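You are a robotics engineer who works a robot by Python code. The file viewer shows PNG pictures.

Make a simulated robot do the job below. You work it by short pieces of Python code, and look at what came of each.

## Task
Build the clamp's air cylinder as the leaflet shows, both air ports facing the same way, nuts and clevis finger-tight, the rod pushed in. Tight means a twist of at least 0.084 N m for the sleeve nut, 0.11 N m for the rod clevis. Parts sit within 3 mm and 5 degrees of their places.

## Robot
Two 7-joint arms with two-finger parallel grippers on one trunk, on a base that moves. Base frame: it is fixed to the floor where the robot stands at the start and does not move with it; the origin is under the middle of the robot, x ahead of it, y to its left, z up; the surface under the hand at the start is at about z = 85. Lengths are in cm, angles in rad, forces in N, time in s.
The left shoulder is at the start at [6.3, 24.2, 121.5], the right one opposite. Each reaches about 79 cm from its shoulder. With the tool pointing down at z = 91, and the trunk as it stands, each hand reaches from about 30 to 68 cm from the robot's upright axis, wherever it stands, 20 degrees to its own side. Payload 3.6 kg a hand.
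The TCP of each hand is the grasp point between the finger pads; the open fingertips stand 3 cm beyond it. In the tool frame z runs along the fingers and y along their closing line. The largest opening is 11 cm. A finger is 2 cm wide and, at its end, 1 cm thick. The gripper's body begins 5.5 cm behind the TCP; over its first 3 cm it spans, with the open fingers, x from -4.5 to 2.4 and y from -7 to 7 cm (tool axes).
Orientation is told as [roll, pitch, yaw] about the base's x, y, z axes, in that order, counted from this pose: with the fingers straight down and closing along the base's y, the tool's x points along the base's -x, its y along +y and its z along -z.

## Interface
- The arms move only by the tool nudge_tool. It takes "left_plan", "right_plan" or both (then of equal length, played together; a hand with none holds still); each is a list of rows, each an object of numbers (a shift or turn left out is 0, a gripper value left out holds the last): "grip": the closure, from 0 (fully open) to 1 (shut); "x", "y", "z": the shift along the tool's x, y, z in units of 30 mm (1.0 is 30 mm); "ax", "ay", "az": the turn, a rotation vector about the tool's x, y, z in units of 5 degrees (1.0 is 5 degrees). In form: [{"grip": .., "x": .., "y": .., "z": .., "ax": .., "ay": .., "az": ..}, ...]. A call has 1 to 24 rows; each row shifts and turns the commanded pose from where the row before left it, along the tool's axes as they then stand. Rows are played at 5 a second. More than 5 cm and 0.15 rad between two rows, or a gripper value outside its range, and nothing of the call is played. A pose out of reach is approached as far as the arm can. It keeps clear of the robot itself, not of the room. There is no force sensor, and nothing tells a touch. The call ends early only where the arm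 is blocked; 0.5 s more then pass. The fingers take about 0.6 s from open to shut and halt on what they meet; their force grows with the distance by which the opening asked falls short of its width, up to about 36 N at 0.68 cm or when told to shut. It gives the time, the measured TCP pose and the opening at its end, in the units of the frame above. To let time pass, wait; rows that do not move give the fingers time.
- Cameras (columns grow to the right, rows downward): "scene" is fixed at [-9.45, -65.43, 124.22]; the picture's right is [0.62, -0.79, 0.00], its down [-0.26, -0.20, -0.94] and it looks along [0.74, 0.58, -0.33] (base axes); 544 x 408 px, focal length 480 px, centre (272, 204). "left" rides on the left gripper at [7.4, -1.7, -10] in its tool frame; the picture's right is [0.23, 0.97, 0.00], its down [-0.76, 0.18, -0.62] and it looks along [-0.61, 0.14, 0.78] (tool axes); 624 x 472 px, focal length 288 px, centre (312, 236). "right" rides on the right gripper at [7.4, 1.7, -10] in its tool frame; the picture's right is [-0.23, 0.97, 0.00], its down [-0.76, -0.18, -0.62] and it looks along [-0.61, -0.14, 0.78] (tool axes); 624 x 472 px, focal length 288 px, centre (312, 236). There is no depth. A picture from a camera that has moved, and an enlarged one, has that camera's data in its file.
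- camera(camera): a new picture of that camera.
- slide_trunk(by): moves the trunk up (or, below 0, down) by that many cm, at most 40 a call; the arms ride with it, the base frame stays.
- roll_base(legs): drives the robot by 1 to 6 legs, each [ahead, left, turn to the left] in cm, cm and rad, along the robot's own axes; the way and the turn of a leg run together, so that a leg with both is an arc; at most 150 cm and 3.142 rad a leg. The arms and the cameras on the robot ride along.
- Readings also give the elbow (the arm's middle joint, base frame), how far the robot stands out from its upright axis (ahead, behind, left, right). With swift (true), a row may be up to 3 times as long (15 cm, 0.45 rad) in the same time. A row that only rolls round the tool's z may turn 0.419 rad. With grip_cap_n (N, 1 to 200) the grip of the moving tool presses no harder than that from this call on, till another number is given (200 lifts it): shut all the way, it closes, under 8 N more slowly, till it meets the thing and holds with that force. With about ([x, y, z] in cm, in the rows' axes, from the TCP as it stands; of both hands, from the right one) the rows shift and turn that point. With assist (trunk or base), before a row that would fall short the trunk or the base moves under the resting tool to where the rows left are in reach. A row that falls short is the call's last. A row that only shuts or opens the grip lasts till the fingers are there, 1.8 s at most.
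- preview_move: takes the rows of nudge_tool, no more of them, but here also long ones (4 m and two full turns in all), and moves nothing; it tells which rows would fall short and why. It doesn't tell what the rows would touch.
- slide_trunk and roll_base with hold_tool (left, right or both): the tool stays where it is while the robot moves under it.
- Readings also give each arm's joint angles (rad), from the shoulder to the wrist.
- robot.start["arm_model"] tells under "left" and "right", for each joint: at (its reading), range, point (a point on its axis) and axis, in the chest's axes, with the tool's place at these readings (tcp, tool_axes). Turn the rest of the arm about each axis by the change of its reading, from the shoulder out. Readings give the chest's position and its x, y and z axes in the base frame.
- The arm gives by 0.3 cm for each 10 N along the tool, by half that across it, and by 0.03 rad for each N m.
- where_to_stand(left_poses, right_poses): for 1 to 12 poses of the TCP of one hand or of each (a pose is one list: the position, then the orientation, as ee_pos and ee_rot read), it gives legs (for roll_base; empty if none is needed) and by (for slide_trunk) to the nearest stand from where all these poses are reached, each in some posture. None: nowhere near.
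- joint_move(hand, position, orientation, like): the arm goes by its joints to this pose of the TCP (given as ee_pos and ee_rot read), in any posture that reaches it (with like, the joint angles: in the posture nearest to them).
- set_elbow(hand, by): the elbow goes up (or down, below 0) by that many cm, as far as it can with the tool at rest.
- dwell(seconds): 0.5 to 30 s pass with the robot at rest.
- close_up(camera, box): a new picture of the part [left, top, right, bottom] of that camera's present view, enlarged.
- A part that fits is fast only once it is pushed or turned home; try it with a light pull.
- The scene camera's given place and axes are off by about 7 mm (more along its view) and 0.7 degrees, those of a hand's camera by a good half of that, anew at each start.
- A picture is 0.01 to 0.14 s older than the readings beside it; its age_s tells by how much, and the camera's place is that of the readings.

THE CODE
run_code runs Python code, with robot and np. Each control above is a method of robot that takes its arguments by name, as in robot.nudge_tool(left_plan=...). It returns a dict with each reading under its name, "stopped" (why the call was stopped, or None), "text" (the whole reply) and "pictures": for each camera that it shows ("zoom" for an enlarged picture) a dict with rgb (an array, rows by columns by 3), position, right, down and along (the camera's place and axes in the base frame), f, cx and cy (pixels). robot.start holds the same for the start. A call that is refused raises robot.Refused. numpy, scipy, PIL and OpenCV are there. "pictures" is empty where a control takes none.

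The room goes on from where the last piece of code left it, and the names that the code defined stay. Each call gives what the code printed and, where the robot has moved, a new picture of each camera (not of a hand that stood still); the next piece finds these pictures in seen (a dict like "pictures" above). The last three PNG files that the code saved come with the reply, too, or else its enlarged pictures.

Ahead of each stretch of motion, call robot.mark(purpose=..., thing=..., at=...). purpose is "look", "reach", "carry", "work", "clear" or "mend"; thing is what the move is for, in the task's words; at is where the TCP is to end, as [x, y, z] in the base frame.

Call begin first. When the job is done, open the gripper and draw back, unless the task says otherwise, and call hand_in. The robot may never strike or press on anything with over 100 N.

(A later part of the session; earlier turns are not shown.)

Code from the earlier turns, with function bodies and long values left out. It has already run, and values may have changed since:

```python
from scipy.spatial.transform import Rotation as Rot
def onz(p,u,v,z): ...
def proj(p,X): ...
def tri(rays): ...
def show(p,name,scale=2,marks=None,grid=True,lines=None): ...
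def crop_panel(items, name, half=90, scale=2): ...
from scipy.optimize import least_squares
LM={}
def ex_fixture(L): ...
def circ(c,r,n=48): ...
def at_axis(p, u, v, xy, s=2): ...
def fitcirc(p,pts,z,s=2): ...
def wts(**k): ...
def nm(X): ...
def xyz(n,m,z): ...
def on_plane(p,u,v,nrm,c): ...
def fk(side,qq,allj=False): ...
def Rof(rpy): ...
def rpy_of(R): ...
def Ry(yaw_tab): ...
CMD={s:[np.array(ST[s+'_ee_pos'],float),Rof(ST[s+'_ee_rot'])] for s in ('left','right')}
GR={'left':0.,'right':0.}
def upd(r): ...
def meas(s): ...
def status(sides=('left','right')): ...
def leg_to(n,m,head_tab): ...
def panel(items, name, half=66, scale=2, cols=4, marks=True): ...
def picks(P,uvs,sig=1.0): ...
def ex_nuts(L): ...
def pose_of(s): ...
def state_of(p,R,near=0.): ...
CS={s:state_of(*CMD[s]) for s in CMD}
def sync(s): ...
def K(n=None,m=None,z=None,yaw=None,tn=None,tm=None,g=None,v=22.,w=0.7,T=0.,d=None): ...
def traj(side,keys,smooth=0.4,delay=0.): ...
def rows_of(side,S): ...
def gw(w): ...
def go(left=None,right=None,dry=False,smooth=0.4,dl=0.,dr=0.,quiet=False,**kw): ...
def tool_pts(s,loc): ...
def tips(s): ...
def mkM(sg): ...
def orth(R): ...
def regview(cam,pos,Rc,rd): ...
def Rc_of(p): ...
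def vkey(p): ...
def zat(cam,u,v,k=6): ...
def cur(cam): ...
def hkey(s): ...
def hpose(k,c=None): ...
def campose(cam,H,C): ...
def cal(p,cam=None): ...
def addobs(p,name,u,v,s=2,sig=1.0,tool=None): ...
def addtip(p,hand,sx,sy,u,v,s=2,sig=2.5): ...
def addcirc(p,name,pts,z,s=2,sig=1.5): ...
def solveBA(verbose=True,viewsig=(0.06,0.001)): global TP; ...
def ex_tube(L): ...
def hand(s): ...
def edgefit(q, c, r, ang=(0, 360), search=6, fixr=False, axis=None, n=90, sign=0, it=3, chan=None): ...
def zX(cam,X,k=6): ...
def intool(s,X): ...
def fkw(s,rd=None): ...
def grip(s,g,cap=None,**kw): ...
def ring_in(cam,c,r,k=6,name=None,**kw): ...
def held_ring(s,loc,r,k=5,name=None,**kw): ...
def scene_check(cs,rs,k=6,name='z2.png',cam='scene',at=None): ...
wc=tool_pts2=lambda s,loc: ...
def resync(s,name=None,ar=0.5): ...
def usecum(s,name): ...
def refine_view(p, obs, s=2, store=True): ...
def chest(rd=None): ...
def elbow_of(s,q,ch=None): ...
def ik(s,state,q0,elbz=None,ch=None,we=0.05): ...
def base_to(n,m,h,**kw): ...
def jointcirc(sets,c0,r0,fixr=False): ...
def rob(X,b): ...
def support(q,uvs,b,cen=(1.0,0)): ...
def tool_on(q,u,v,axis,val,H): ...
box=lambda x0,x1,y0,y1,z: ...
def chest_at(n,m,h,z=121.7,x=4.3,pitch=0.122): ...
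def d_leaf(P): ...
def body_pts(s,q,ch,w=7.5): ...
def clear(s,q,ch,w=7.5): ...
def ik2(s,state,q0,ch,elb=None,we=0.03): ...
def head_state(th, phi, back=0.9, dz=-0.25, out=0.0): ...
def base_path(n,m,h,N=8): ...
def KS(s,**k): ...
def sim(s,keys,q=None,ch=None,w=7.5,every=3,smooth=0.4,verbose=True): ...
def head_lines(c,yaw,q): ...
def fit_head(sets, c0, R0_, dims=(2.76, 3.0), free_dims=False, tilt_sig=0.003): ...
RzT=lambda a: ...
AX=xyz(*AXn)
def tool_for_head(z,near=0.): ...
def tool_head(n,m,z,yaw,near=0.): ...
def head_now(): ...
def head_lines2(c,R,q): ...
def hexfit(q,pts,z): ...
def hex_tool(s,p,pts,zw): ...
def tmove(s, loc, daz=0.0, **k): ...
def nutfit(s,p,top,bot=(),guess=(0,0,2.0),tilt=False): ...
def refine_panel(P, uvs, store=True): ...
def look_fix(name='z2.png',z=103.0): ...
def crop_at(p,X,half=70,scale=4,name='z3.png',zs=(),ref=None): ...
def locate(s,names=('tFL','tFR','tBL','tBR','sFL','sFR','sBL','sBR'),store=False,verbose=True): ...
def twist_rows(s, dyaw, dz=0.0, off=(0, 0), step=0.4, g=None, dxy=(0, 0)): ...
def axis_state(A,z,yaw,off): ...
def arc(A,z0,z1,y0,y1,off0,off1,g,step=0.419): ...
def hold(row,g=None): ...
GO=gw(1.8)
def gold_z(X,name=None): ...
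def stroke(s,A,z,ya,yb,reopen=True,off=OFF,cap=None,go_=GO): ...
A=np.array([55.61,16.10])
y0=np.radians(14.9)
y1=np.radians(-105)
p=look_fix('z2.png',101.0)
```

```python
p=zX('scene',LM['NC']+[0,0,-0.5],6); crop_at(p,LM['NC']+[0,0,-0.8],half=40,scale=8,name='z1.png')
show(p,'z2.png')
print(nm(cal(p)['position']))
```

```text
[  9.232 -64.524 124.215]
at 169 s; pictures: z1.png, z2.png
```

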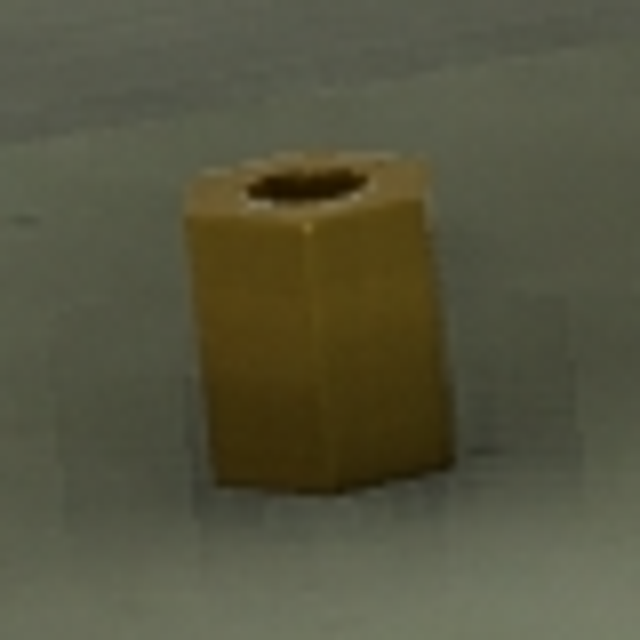

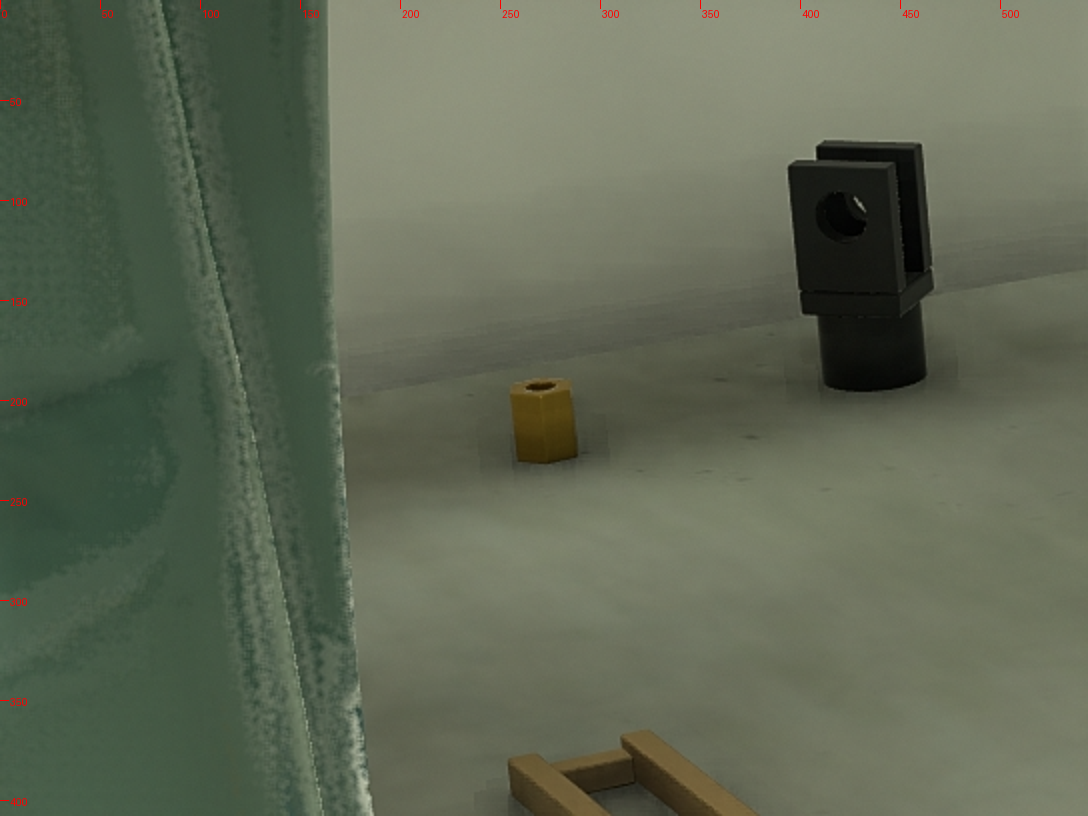

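```python
rad=np.radians
keys=[K(z=105.0,g=GO,T=0.3),K(z=110,v=14),K(54,32,110,yaw=rad(-65),g=gw(3.5),v=26),K(49.4,56.5,99,yaw=rad(5),v=26),K(49.45,58.65,93.5,yaw=rad(12),v=14)]
q=sim('left',keys+[K(z=88.45)],w=3.5,every=2)
go(left=keys,dry=True)
```

```text
[ 55.7  16.5 105. ] 0.0 [ 1.47  0.44 -1.22  1.78  2.31 -2.37  0.24] [ 42.5  41.  116.1] {'leaf': (15.3, 'fing'), 'back': (38.5, 'body'), 'side': (22.8, 'upper')}
[ 55.7  16.5 106.4] 0.0 [ 1.52  0.44 -1.22  1.77  2.36 -2.38  0.25] [ 42.7  41.1 117.3] {'leaf': (16.1, 'fing'), 'back': (38.5, 'body'), 'side': (22.7, 'upper')}
[ 55.5  18.5 109.9] 0.0 [ 1.62  0.5  -1.25  1.78  2.47 -2.38  0.32] [ 42.1  42.7 120.5] {'leaf': (18.1, 'fing'), 'back': (38.8, 'body'), 'side': (21.1, 'upper')}
[ 54.9  24.3 110. ] 0.0 [ 1.65  0.67 -1.27  1.85  2.48 -2.34  0.46] [ 39.   47.2 121.1] {'leaf': (18.8, 'fing'), 'back': (39.6, 'body'), 'side': (16.6, 'upper')}
[ 54.2  30.3 109.9] 0.0 [ 1.66  0.84 -1.28  1.88  2.47 -2.31  0.57] [ 35.4  51.  121.5] {'leaf': (19.2, 'fing'), 'back': (40.0, 'body'), 'side': (12.8, 'upper')}
[ 53.3  35.9 108.3] 0.0 [ 1.62  0.99 -1.29  1.9   2.41 -2.25  0.66] [ 31.5  53.8 120.8] {'leaf': (19.2, 'fing'), 'back': (41.0, 'body'), 'side': (10.0, 'upper')}
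[ 52.3  41.3 105.8] 0.0 [ 1.55  1.13 -1.28  1.88  2.31 -2.16  0.72] [ 27.7  55.8 120. ] {'leaf': (19.9, 'fing'), 'back': (42.6, 'body'), 'side': (8.0, 'upper')}
[ 51.2  46.7 103.4] 0.0 [ 1.48  1.24 -1.28  1.83  2.22 -2.06  0.76] [ 24.4  57.1 119.6] {'leaf': (21.9, 'fing'), 'back': (43.7, 'body'), 'side': (6.7, 'upper')}
[ 50.2  52.1 101. ] 0.0 [ 1.42  1.32 -1.29  1.74  2.14 -1.95  0.8 ] [ 21.9  57.8 119.5] {'leaf': (23.3, 'fing'), 'back': (44.9, 'wrist'), 'side': (6.0, 'upper')}
[49.5 56.7 97.9] 0.0 [ 1.36  1.36 -1.31  1.62  2.07 -1.81  0.82] [ 20.6  58.  119.1] {'leaf': (25.0, 'fing'), 'back': (45.7, 'wrist'), 'side': (5.8, 'upper')}
[49.4 58.5 92.4] 0.0 [ 1.25  1.33 -1.35  1.51  1.96 -1.62  0.76] [ 21.2  57.7 117.7] {'leaf': (24.5, 'body'), 'back': (45.7, 'body'), 'side': (4.3, 'body')}
[49.4 58.6 88.4] 0.0 [ 1.18  1.29 -1.37  1.45  1.9  -1.5   0.71] [ 22.   57.4 116.4] {'leaf': (23.1, 'body'), 'back': (45.7, 'body'), 'side': (4.1, 'body')}
worst {'leaf': (15.3, 'fing'), 'back': (38.5, 'body'), 'side': (4.1, 'body'), 'table': (8.7, 'body'), 'ftab': (0.5, 'fing')}
rows 22 every row is in reach
at 169 s; pictures: scene
```

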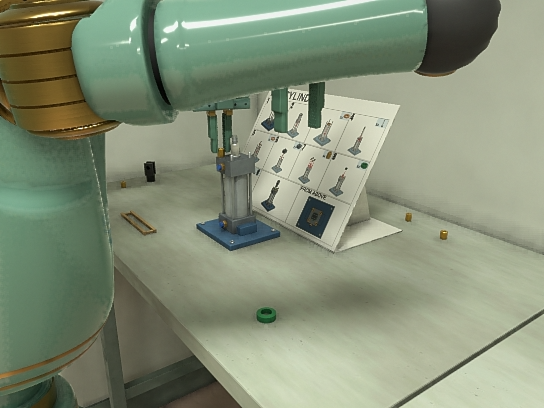

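```python
def release_then(s,g,keys,smooth=0.4):
    first=np.r_[CS[s],g]; g0=GR[s]; GR[s]=g; S=traj(s,keys,smooth); GR[s]=g0
    return np.vstack([first,S])
robot.mark(purpose='reach',thing='sleeve nut',at=list(xyz(49.45,58.65,88.45)))
go(left=release_then('left',GO,keys[1:]))
p=zX('left',LM['NC'],6); show(p,'z1.png'); pN=p
p2=look_fix('z2.png',101.0)
```

```text
>> ["left joints allow a turn about the tool's z of: [3.84, -2.269]"]
left nm [49.549 58.628 93.25 ] err [ 0.099 -0.022 -0.25 ] roterr [ 0.     0.    -0.002] yawT 0.208 w 3.46 q [1.258, 1.335, -1.326, 1.52, 1.983, -1.663, 0.785] elb [ 21.   57.8 117.8]
t 174.3 stopped None chest [ 15.584   3.026 121.73 ]
at 174 s; pictures: scene, left, z1.png, z2.png
```

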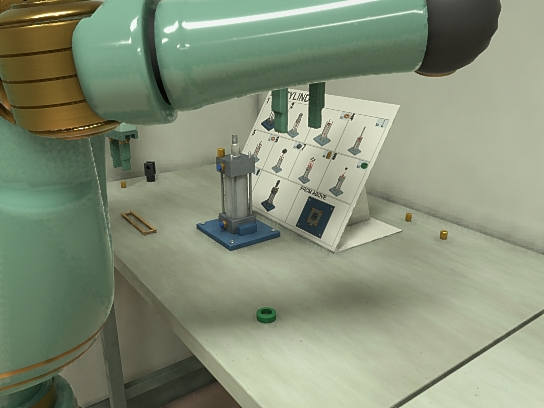

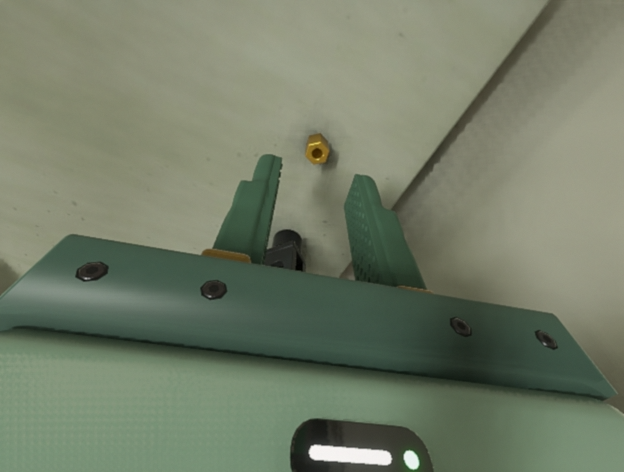

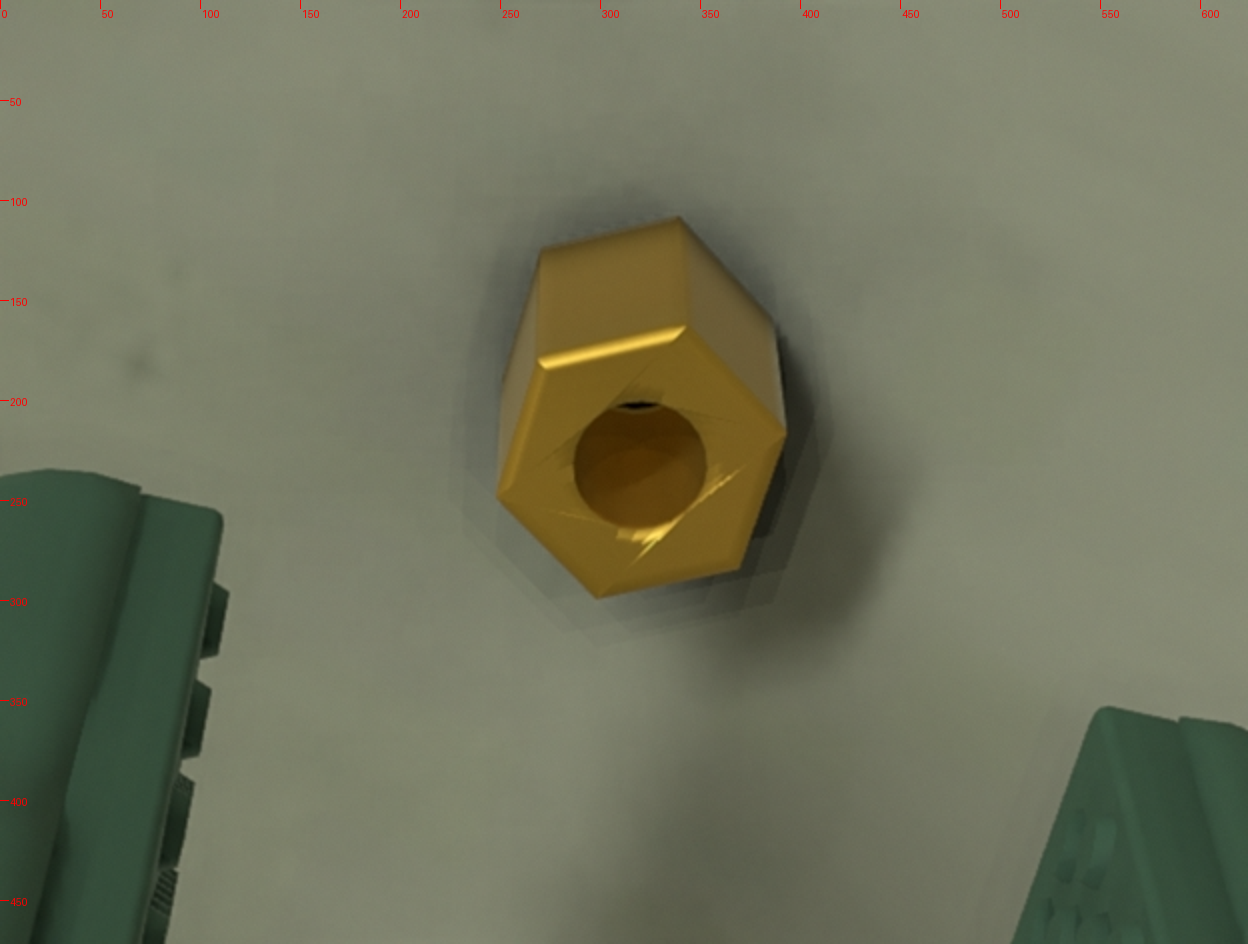

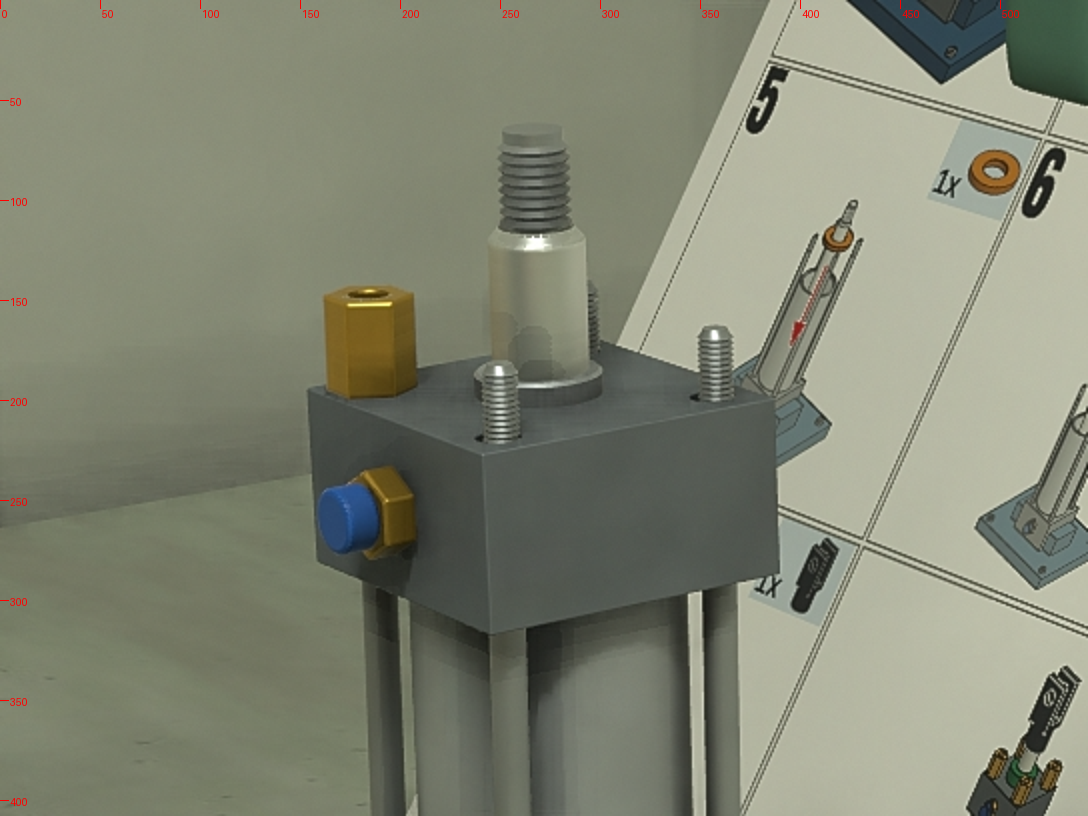

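```python
top=[(685,325),(787,432),(740,569),(598,599),(496,494),(538,358)]; bot=[(680,216),(541,248),(775,322)]
x,e=nutfit('left',pN,top,bot,guess=(0,0,6.6)); print(x,e, nm(wc('left',x[:3])))
print(hex_tool('left',pN,top,86.62))
print(nm(hand('left')[0]))
pc=zX('left',xyz(57.8,60,86.5),5); show(pc,'z1.png')
```

```text
[ 0.044  0.15   6.646  0.068 -0.    -0.001] 3.1676002690514906 [49.416 58.755 86.621]
(array([0.054, 0.148, 6.648]), np.float64(0.7459146864755186), np.float64(0.06657114253080564))
[49.497 58.618 93.268]
at 174 s; pictures: z1.png
```

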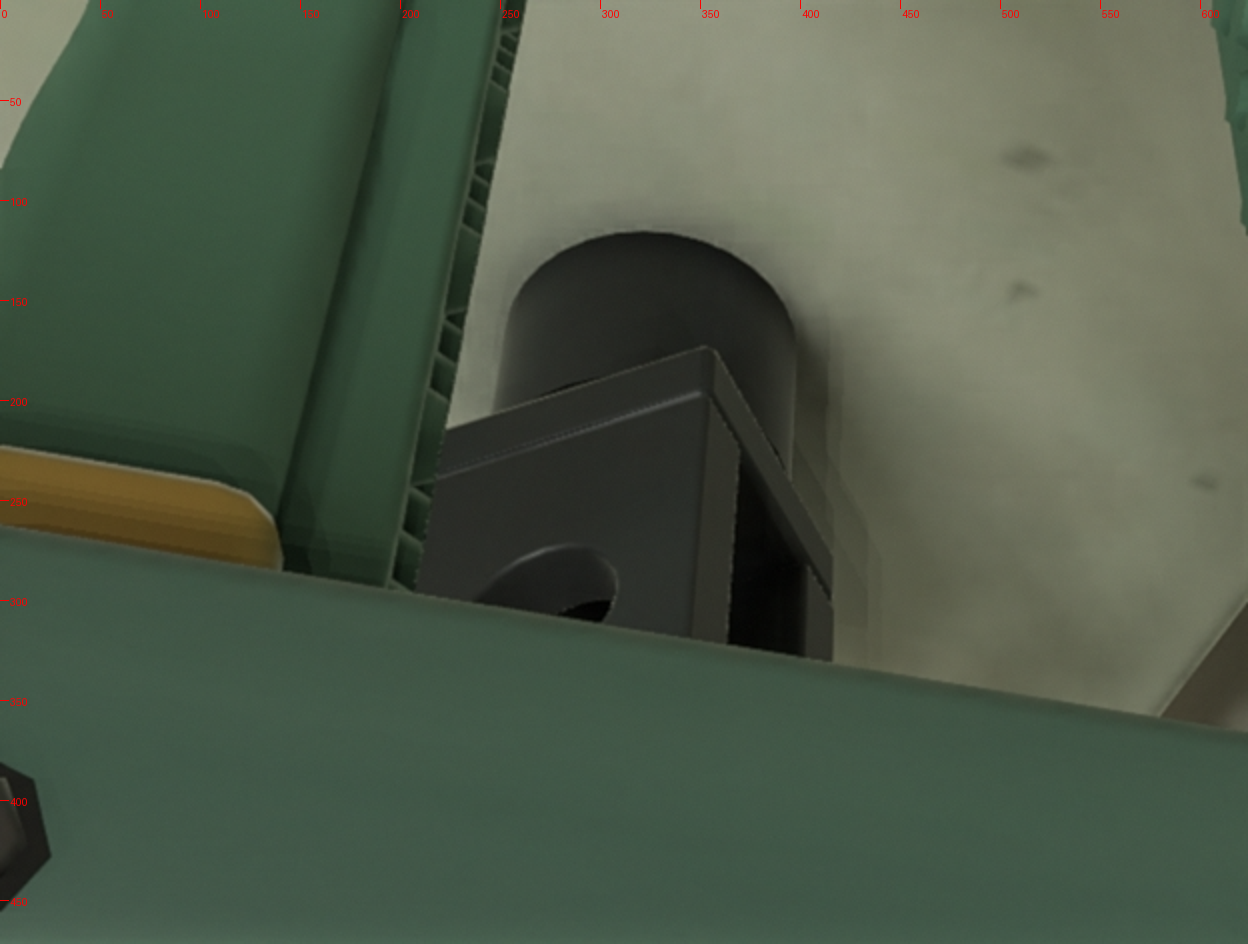

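```python
q=cal(pc)
P=np.array([nm(onz(q,u/2,v/2,85.02)) for u,v in [(512,310),(560,252),(645,231),(730,253),(793,325)]])
sol=least_squares(lambda c:np.linalg.norm(P[:,:2]-c[:2],axis=1)-c[2],[58,60,1.2]); print('barrel',sol.x,sol.fun)
print([nm(onz(q,u/2,v/2,86.82)).round(2) for u,v in [(708,347),(447,428),(832,560)]])
CLB=sol.x.copy()
NCp=nm(wc('left',x[:3])); yw=state_of(*hand('left'),near=0.2)[5]-x[3]
tgt=axis_state(NCp,88.55,yw,(0.45,0)); print(tgt)
robot.mark(purpose='reach',thing='sleeve nut',at=list(xyz(*tgt[:3])))
go(left=[K(tgt[0],tgt[1],91.5,yaw=yw,g=gw(2.8),v=10),K(z=88.55,v=10)])
p=zX('left',xyz(*NCp),5); show(p,'z1.png'); pN=p
```

```text
barrel [57.7   60.08   1.178] [-0.003  0.005  0.001 -0.005  0.003]
[array([56.11, 60.02, 86.82]), array([57.68, 58.54, 86.82]), array([57.69, 61.73, 86.82])]
[49.862 58.818 88.55   0.     0.     0.14 ]
>> ["left joints allow a turn about the tool's z of: [3.665, -2.269]"]
left nm [49.816 58.781 88.53 ] err [-0.045 -0.037 -0.02 ] roterr [ 0.003 -0.    -0.003] yawT 0.137 w 2.93 q [1.164, 1.278, -1.34, 1.438, 1.899, -1.522, 0.637] elb [ 22.2  57.3 116. ]
t 175.9 stopped None chest [ 15.574   3.023 121.73 ]
at 176 s; pictures: scene, left, z1.png
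```

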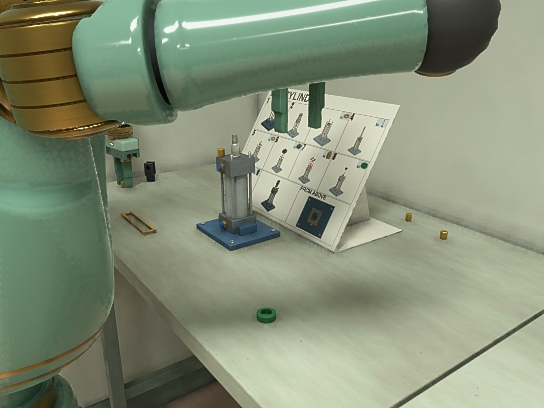

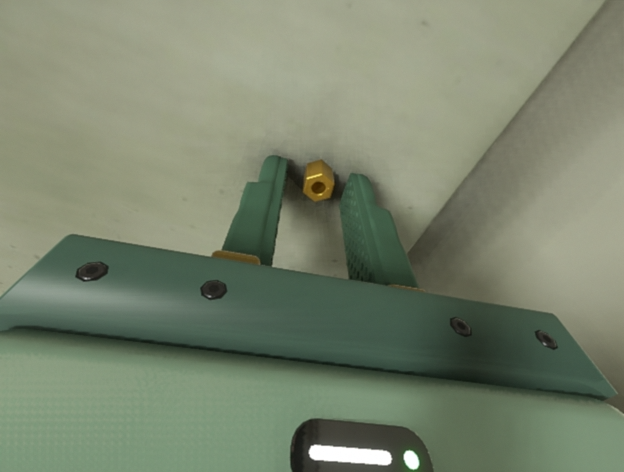

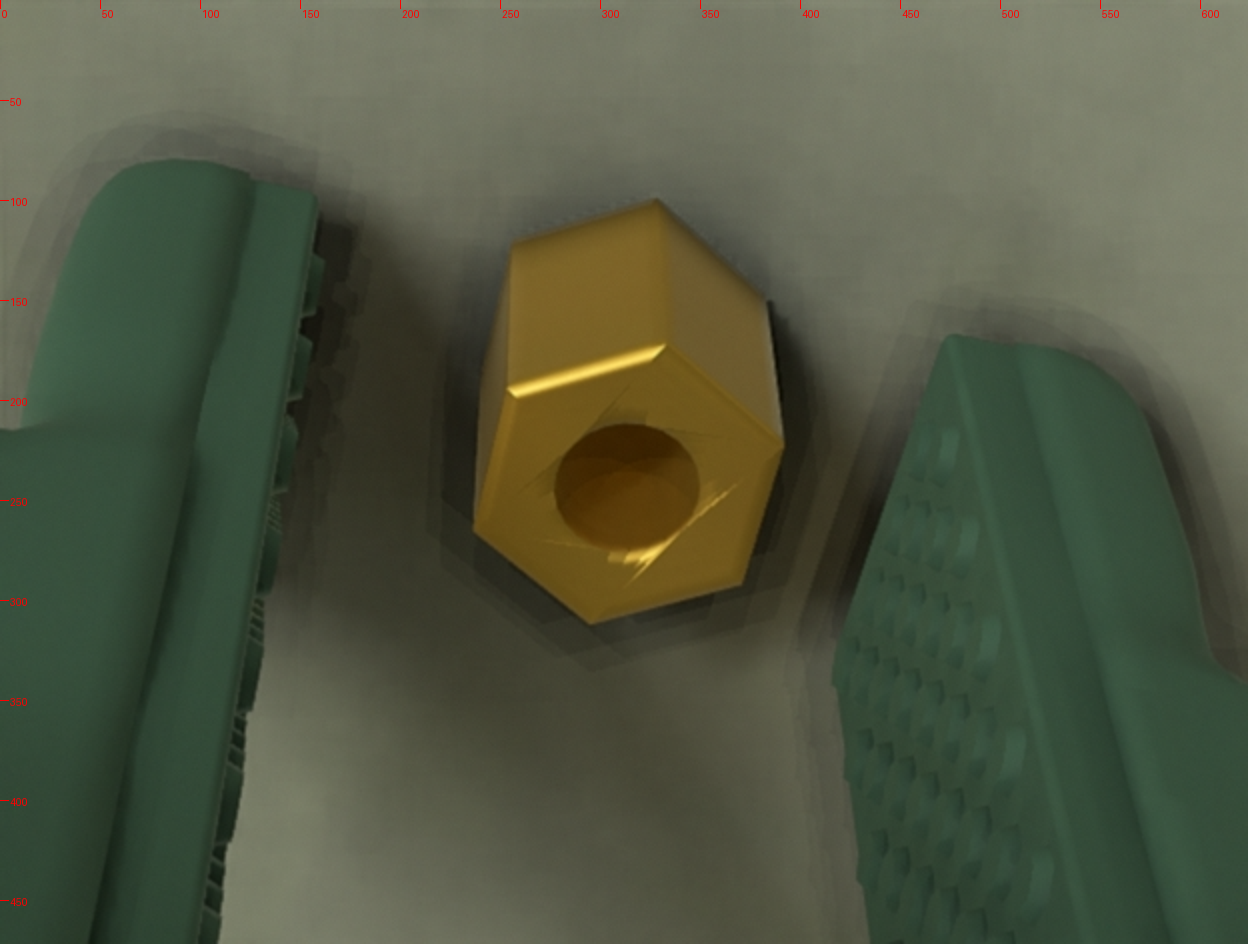

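```python
grip('left',1.0,cap=18)
p=zX('left',wc('left',[0.45,0,2.0]),5); show(p,'z1.png'); pH=p
ABR=np.array([59.591,12.0]); yS=rad(12)
h=axis_state(ABR+[0.05,0.0],106.7,yS,(0.45,0))
keys=[K(z=92,v=14),K(52,42,107,v=26),K(57.5,21,111.3,yaw=yS,v=26),K(h[0],h[1]+0.3,111.0,v=16),K(h[0],h[1],109.0,v=10),K(z=106.7,v=8)]
sim('left',keys,w=1.3,every=3)
```

```text
grip left 1.28 t 177.9 None
[49.9 58.8 89.2] 0.0 [ 1.18  1.28 -1.33  1.44  1.91 -1.54  0.64] [ 22.1  57.3 116.4] {'leaf': (23.3, 'body'), 'back': (45.3, 'wrist'), 'side': (4.0, 'body')}
[50.6 52.6 97.5] 0.0 [ 1.35  1.31 -1.31  1.7   2.05 -1.83  0.99] [ 22.2  57.6 118.6] {'leaf': (22.2, 'fing'), 'back': (44.5, 'wrist'), 'side': (6.2, 'upper')}
[ 52.3  41.4 106.6] 0.0 [ 1.64  1.14 -1.37  1.88  2.33 -2.13  1.51] [ 27.6  55.9 121.2] {'leaf': (20.7, 'fing'), 'back': (42.9, 'wrist'), 'side': (7.9, 'upper')}
[ 55.8  27.7 109.9] 0.0 [ 1.8   0.77 -1.47  1.82  2.42 -2.13  1.88] [ 37.1  49.3 124.3] {'leaf': (19.3, 'fing'), 'back': (39.4, 'wrist'), 'side': (14.5, 'upper')}
[ 58.9  16.5 111.1] 0.0 [ 1.84  0.42 -1.5   1.6   2.43 -2.09  2.01] [ 43.   40.3 126.2] {'leaf': (17.2, 'fing'), 'back': (36.3, 'body'), 'side': (23.5, 'upper')}
[ 60.1  12.1 108.2] 0.0 [ 1.78  0.29 -1.51  1.5   2.33 -2.04  2.01] [ 44.7  36.5 124.4] {'leaf': (14.7, 'fing'), 'back': (35.0, 'body'), 'side': (27.3, 'upper')}
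[ 60.1  12.1 106.7] 0.0 [ 1.75  0.29 -1.51  1.5   2.29 -2.02  2.  ] [ 44.8  36.6 123.3] {'leaf': (13.9, 'fing'), 'back': (35.0, 'body'), 'side': (27.2, 'upper')}
worst {'leaf': (13.9, 'fing'), 'back': (35.0, 'body'), 'side': (4.0, 'body'), 'table': (9.5, 'body'), 'ftab': (1.2, 'fing')}
at 178 s; pictures: scene, left, z1.png
```

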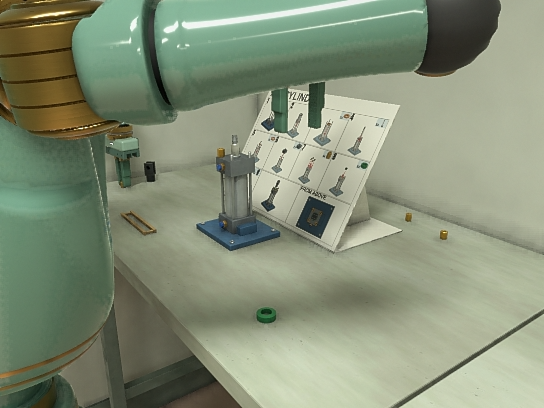

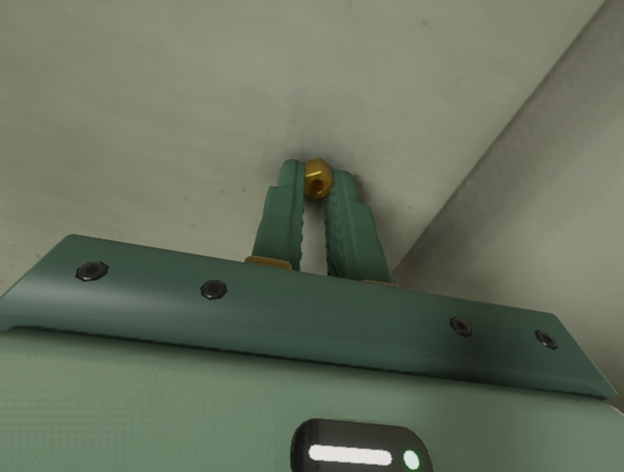

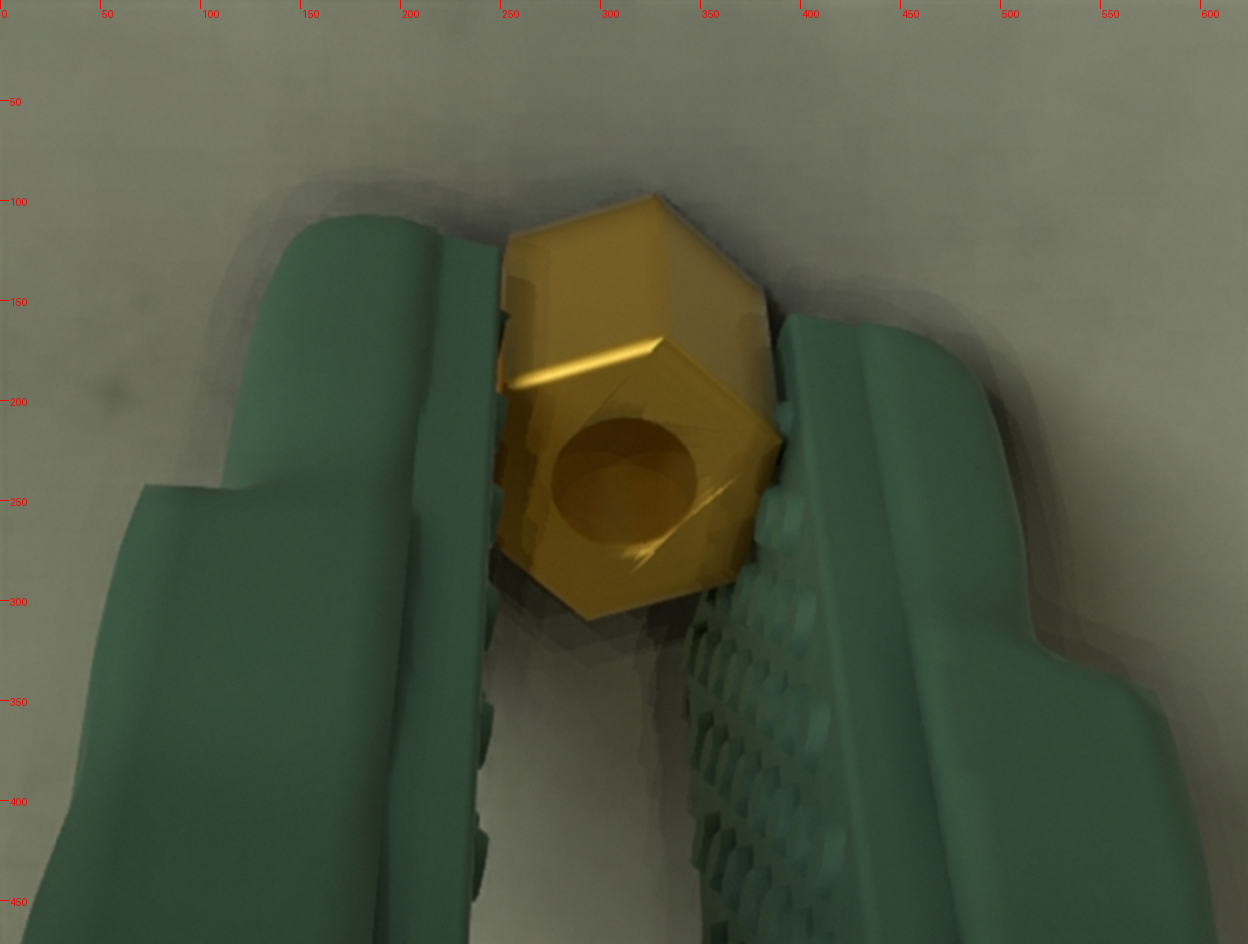

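```python
robot.mark(purpose='carry',thing='sleeve nut',at=list(xyz(h[0],h[1],105.1)))
go(left=keys)
locate('left',names=('tFR','tBL','tBR','sFL','sFR','sBL','sBR'))
p=zX('left',wc('left',[0.45,0,2.0]),5); show(p,'z1.png'); pH=p
p2=look_fix('z2.png',103.0)
```

```text
>> ["left joints allow a turn about the tool's z of: [5.411, -1.745]"]
left nm [ 60.124  11.926 106.76 ] err [ 0.043 -0.168  0.06 ] roterr [ 0.003 -0.003 -0.005] yawT 0.205 w 1.24 q [1.728, 0.279, -1.497, 1.497, 2.279, -2.04, 2.004] elb [ 45.   36.5 123.2]
t 182.0 stopped None chest [ 15.507   3.003 122.05 ]
located on ['tFR', 'tBL', 'sFL', 'sBR'] corr [-0.037  0.007 -0.014] max res 0.0072
at 182 s; pictures: scene, left, z1.png, z2.png
```

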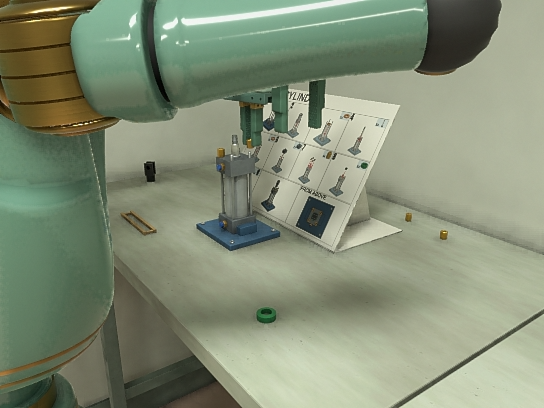

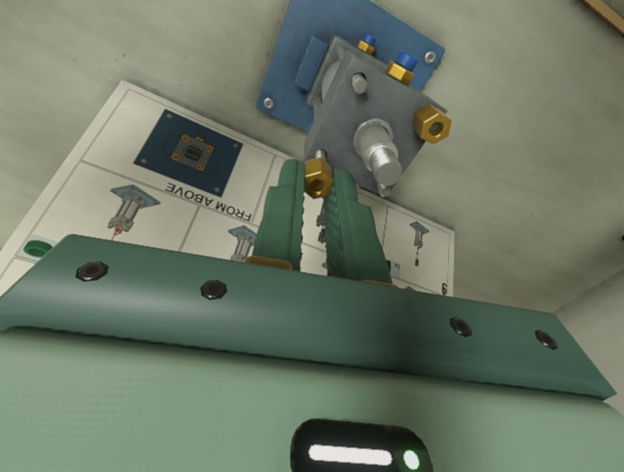

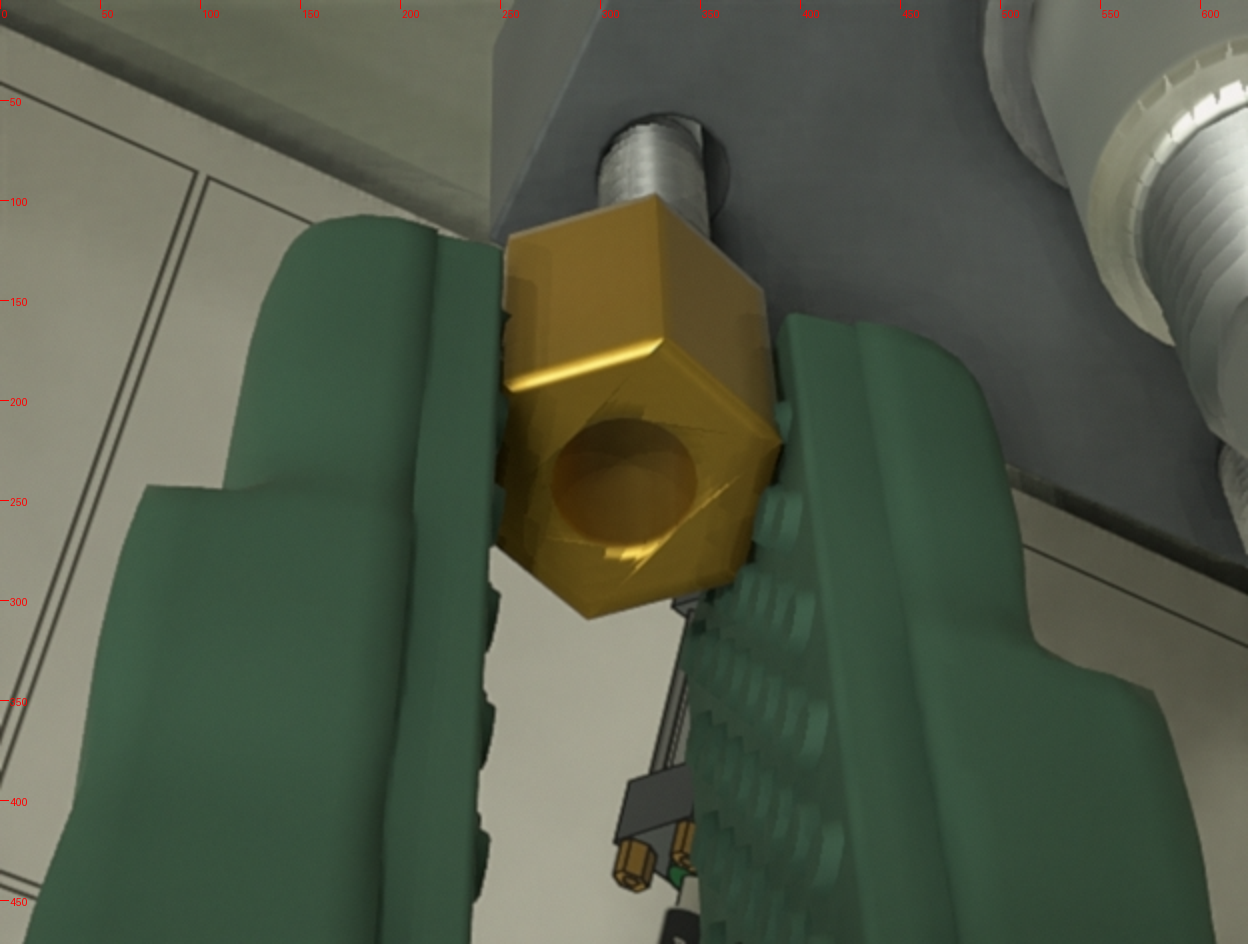

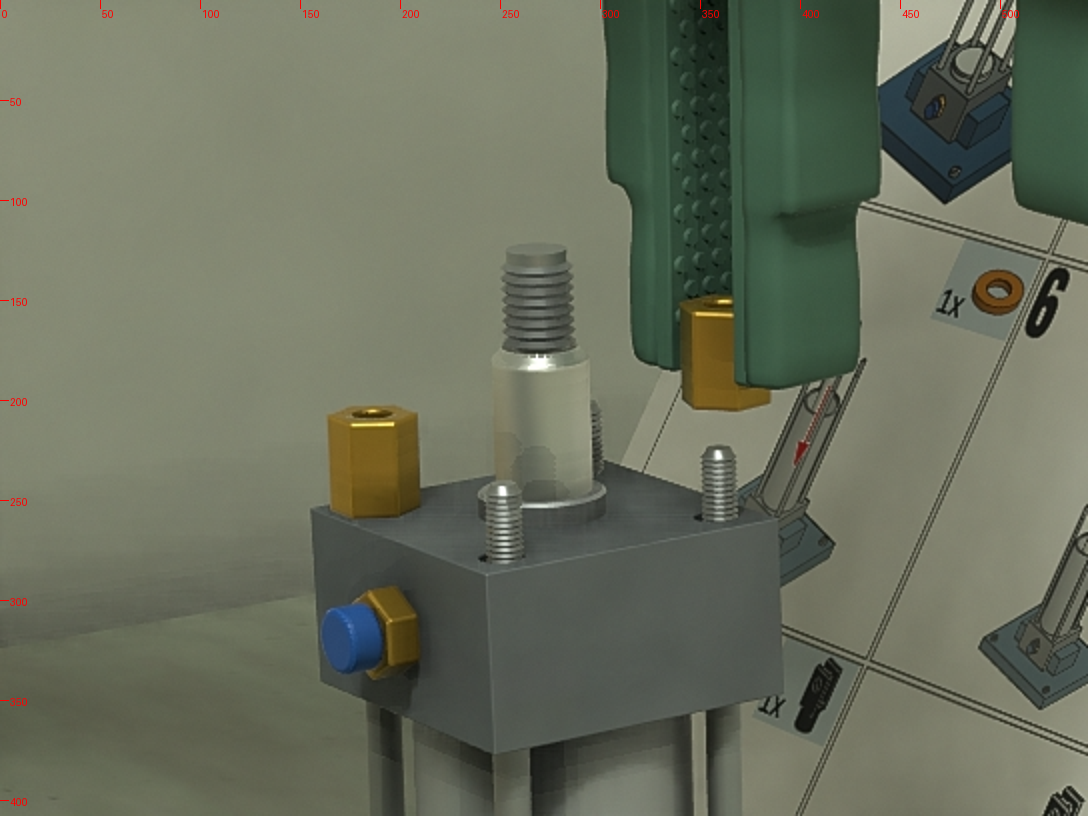

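```python
xN,e=nutfit('left',pH,[(663,338),(783,439),(588,620),(506,386)],[(655,194),(508,235),(765,291)],guess=(0.45,0,2.0),tilt=True); print(xN,e)
def nut_bottom(s,xN):
    Rn=Rot.from_rotvec([xN[4],xN[5],0]).as_matrix(); return wc(s,xN[:3]+Rn@[0,0,1.6])
B=nut_bottom('left',xN); print(nm(B),nm(B-LM['tBR']))
q=cal(p2); print(proj(q,B)*2,proj(q,LM['tBR'])*2, proj(q,np.r_[LM['tBR'][:2],B[2]])*2)
print(nm(hand('left')[0]-CMD['left'][0]))
```

```text
[ 0.493 -0.005  1.782 -0.008  0.007  0.003] 1.8581815954668173
[ 59.597  11.773 103.28 ] [ 0.006 -0.226  0.858]
[725.585 400.02 ] [718.419 449.253] [717.521 397.548]
[-0.006 -0.219 -0.037]
at 182 s; pictures: none, as the robot has not moved
```

```python
go(left=[K(d=[0.0,0.10,-0.65],T=0.4)],smooth=0.2)
def nut_check(s,xN,tname,names,show_=True):
    locate(s,names=names); B=nut_bottom(s,xN); print('nut bottom - tip',nm(B-LM[tname]),'hand-cmd',nm(hand(s)[0]-CMD[s][0]))
    p=zX('scene',np.r_[AX[:2],103.0],6); q=cal(p); 
    g=crop_at(p,np.r_[LM[tname][:2],102.8],half=60,scale=6,name=None); gq=cal(g)
    show(g,'z2.png',scale=6,grid=False,marks=[proj(gq,B),proj(gq,LM[tname])],lines=[[proj(gq,np.r_[LM[tname][:2],z]) for z in (101.3,104.5)]])
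    return B
B=nut_check('left',xN,'tBR',('tFR','tBL','sFL','sFR','sBL','sBR'))
```

```text
>> ["left joints allow a turn about the tool's z of: [5.411, -1.745]"]
left nm [ 60.112  12.141 106.03 ] err [ 0.031 -0.052 -0.02 ] roterr [ 0.003 -0.005 -0.004] yawT 0.205 w 1.24 q [1.714, 0.286, -1.499, 1.504, 2.262, -2.03, 1.997] elb [ 44.6  36.4 122.8]
t 183.1 stopped None chest [ 15.5     2.991 122.05 ]
located on ['tFR', 'tBL', 'sFL', 'sBR'] corr [-0.027 -0.052  0.018] max res 0.009600000000000001
nut bottom - tip [ 0.027 -0.03   0.213] hand-cmd [ 0.012 -0.123 -0.032]
at 183 s; pictures: scene, left, z2.png
```

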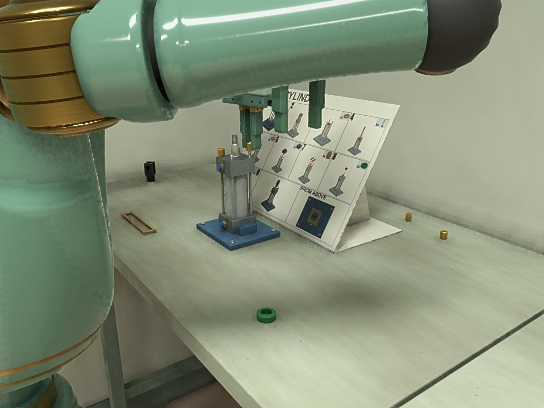

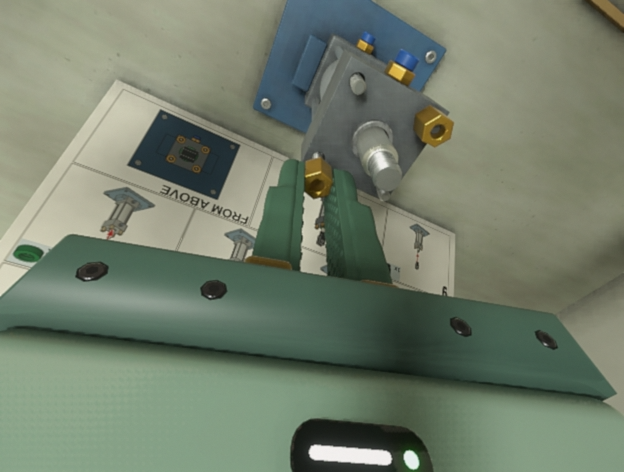

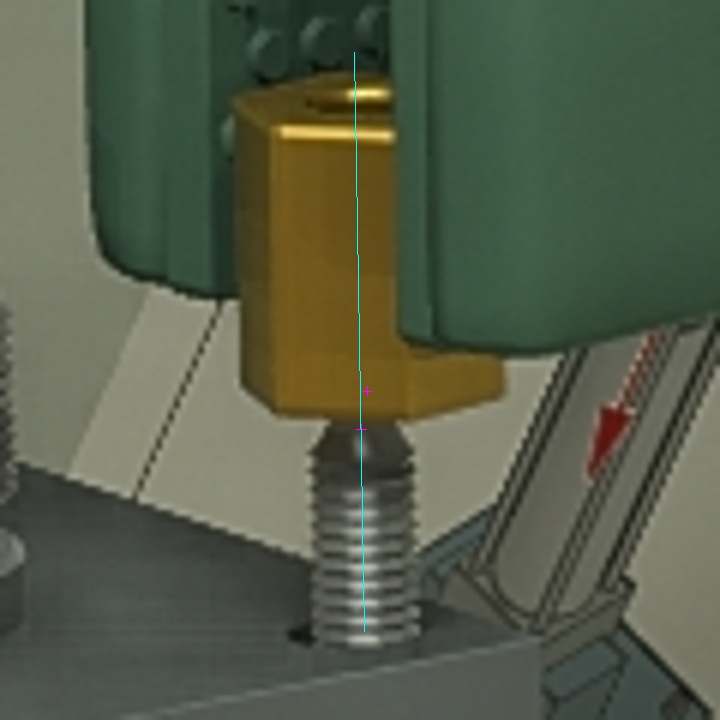

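```python
go(left=[K(d=[-0.04,0.04,-0.15],T=0.2),K(d=[0,0,-0.75],v=2.0)],smooth=0.2)
B=nut_check('left',xN,'tBR',('tFR','tBL','sFL','sFR','sBL','sBR'))
print(CS['left'], gold_z(LM['tBR']))
```

```text
>> ["left joints allow a turn about the tool's z of: [5.411, -1.745]"]
left nm [ 60.061  12.032 105.13 ] err [ 0.02  -0.201 -0.02 ] roterr [ 0.003 -0.003 -0.005] yawT 0.205 w 1.24 q [1.698, 0.286, -1.503, 1.508, 2.241, -2.018, 1.993] elb [ 44.8  36.4 122. ]
t 184.2 stopped None chest [ 15.507   3.003 122.05 ]
located on ['tFR', 'tBL', 'sFL', 'sBR'] corr [-0.043 -0.079  0.031] max res 0.006
nut bottom - tip [-0.012 -0.046 -0.576] hand-cmd [ 0.017 -0.18   0.079]
[ 60.041  12.234 105.15    0.      0.      0.209] 0.553
at 184 s; pictures: scene, left, z2.png
```

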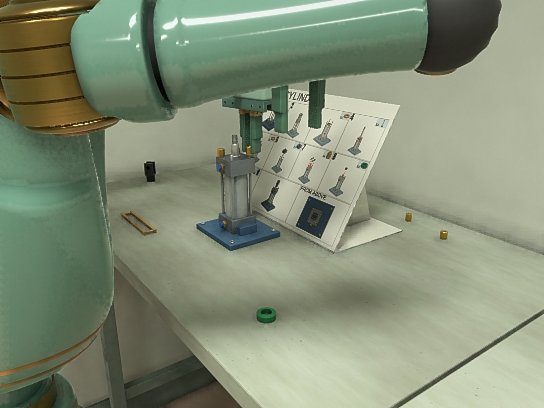

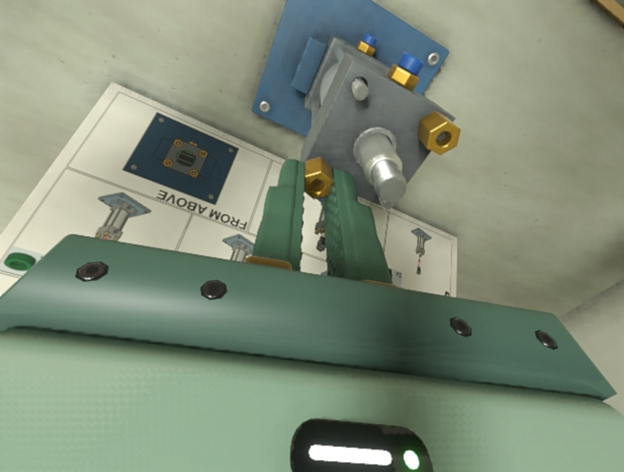

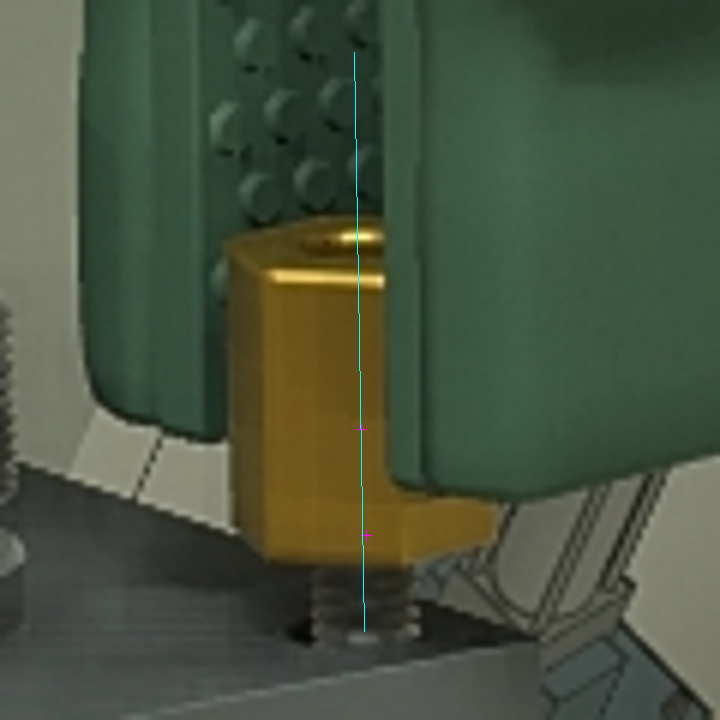

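```python
A=[59.60,12.06]; off2=(0.47,-0.08)
robot.mark(purpose='work',thing='sleeve nut',at=list(xyz(A[0],A[1],105.0)))
S=[np.r_[axis_state(A,105.0,CS['left'][5],off2),1.0]]+arc(A,105.0,104.92,CS['left'][5],y1,off2,off2,1.0)
go(left=np.array(S)); print(gold_z(LM['tBR'],'z3.png'))
p=zX('left',np.r_[LM['tBR'][:2],103.0],5); show(p,'z1.png')
p2=look_fix('z2.png',103.0)
```

```text
>> ["left joints allow a turn about the tool's z of: [3.491, -3.665]"]
left nm [ 59.463  11.625 105.01 ] err [-0.093  0.039  0.09 ] roterr [ 0.001 -0.002 -0.006] yawT -1.839 w 1.24 q [1.447, 0.218, -1.148, 1.529, 2.264, -2.48, 0.234] elb [ 45.   34.5 115. ]
t 185.9 stopped None chest [ 15.534   2.948 121.61 ]
0.32
at 186 s; pictures: scene, left, z3.png, z1.png, z2.png
```

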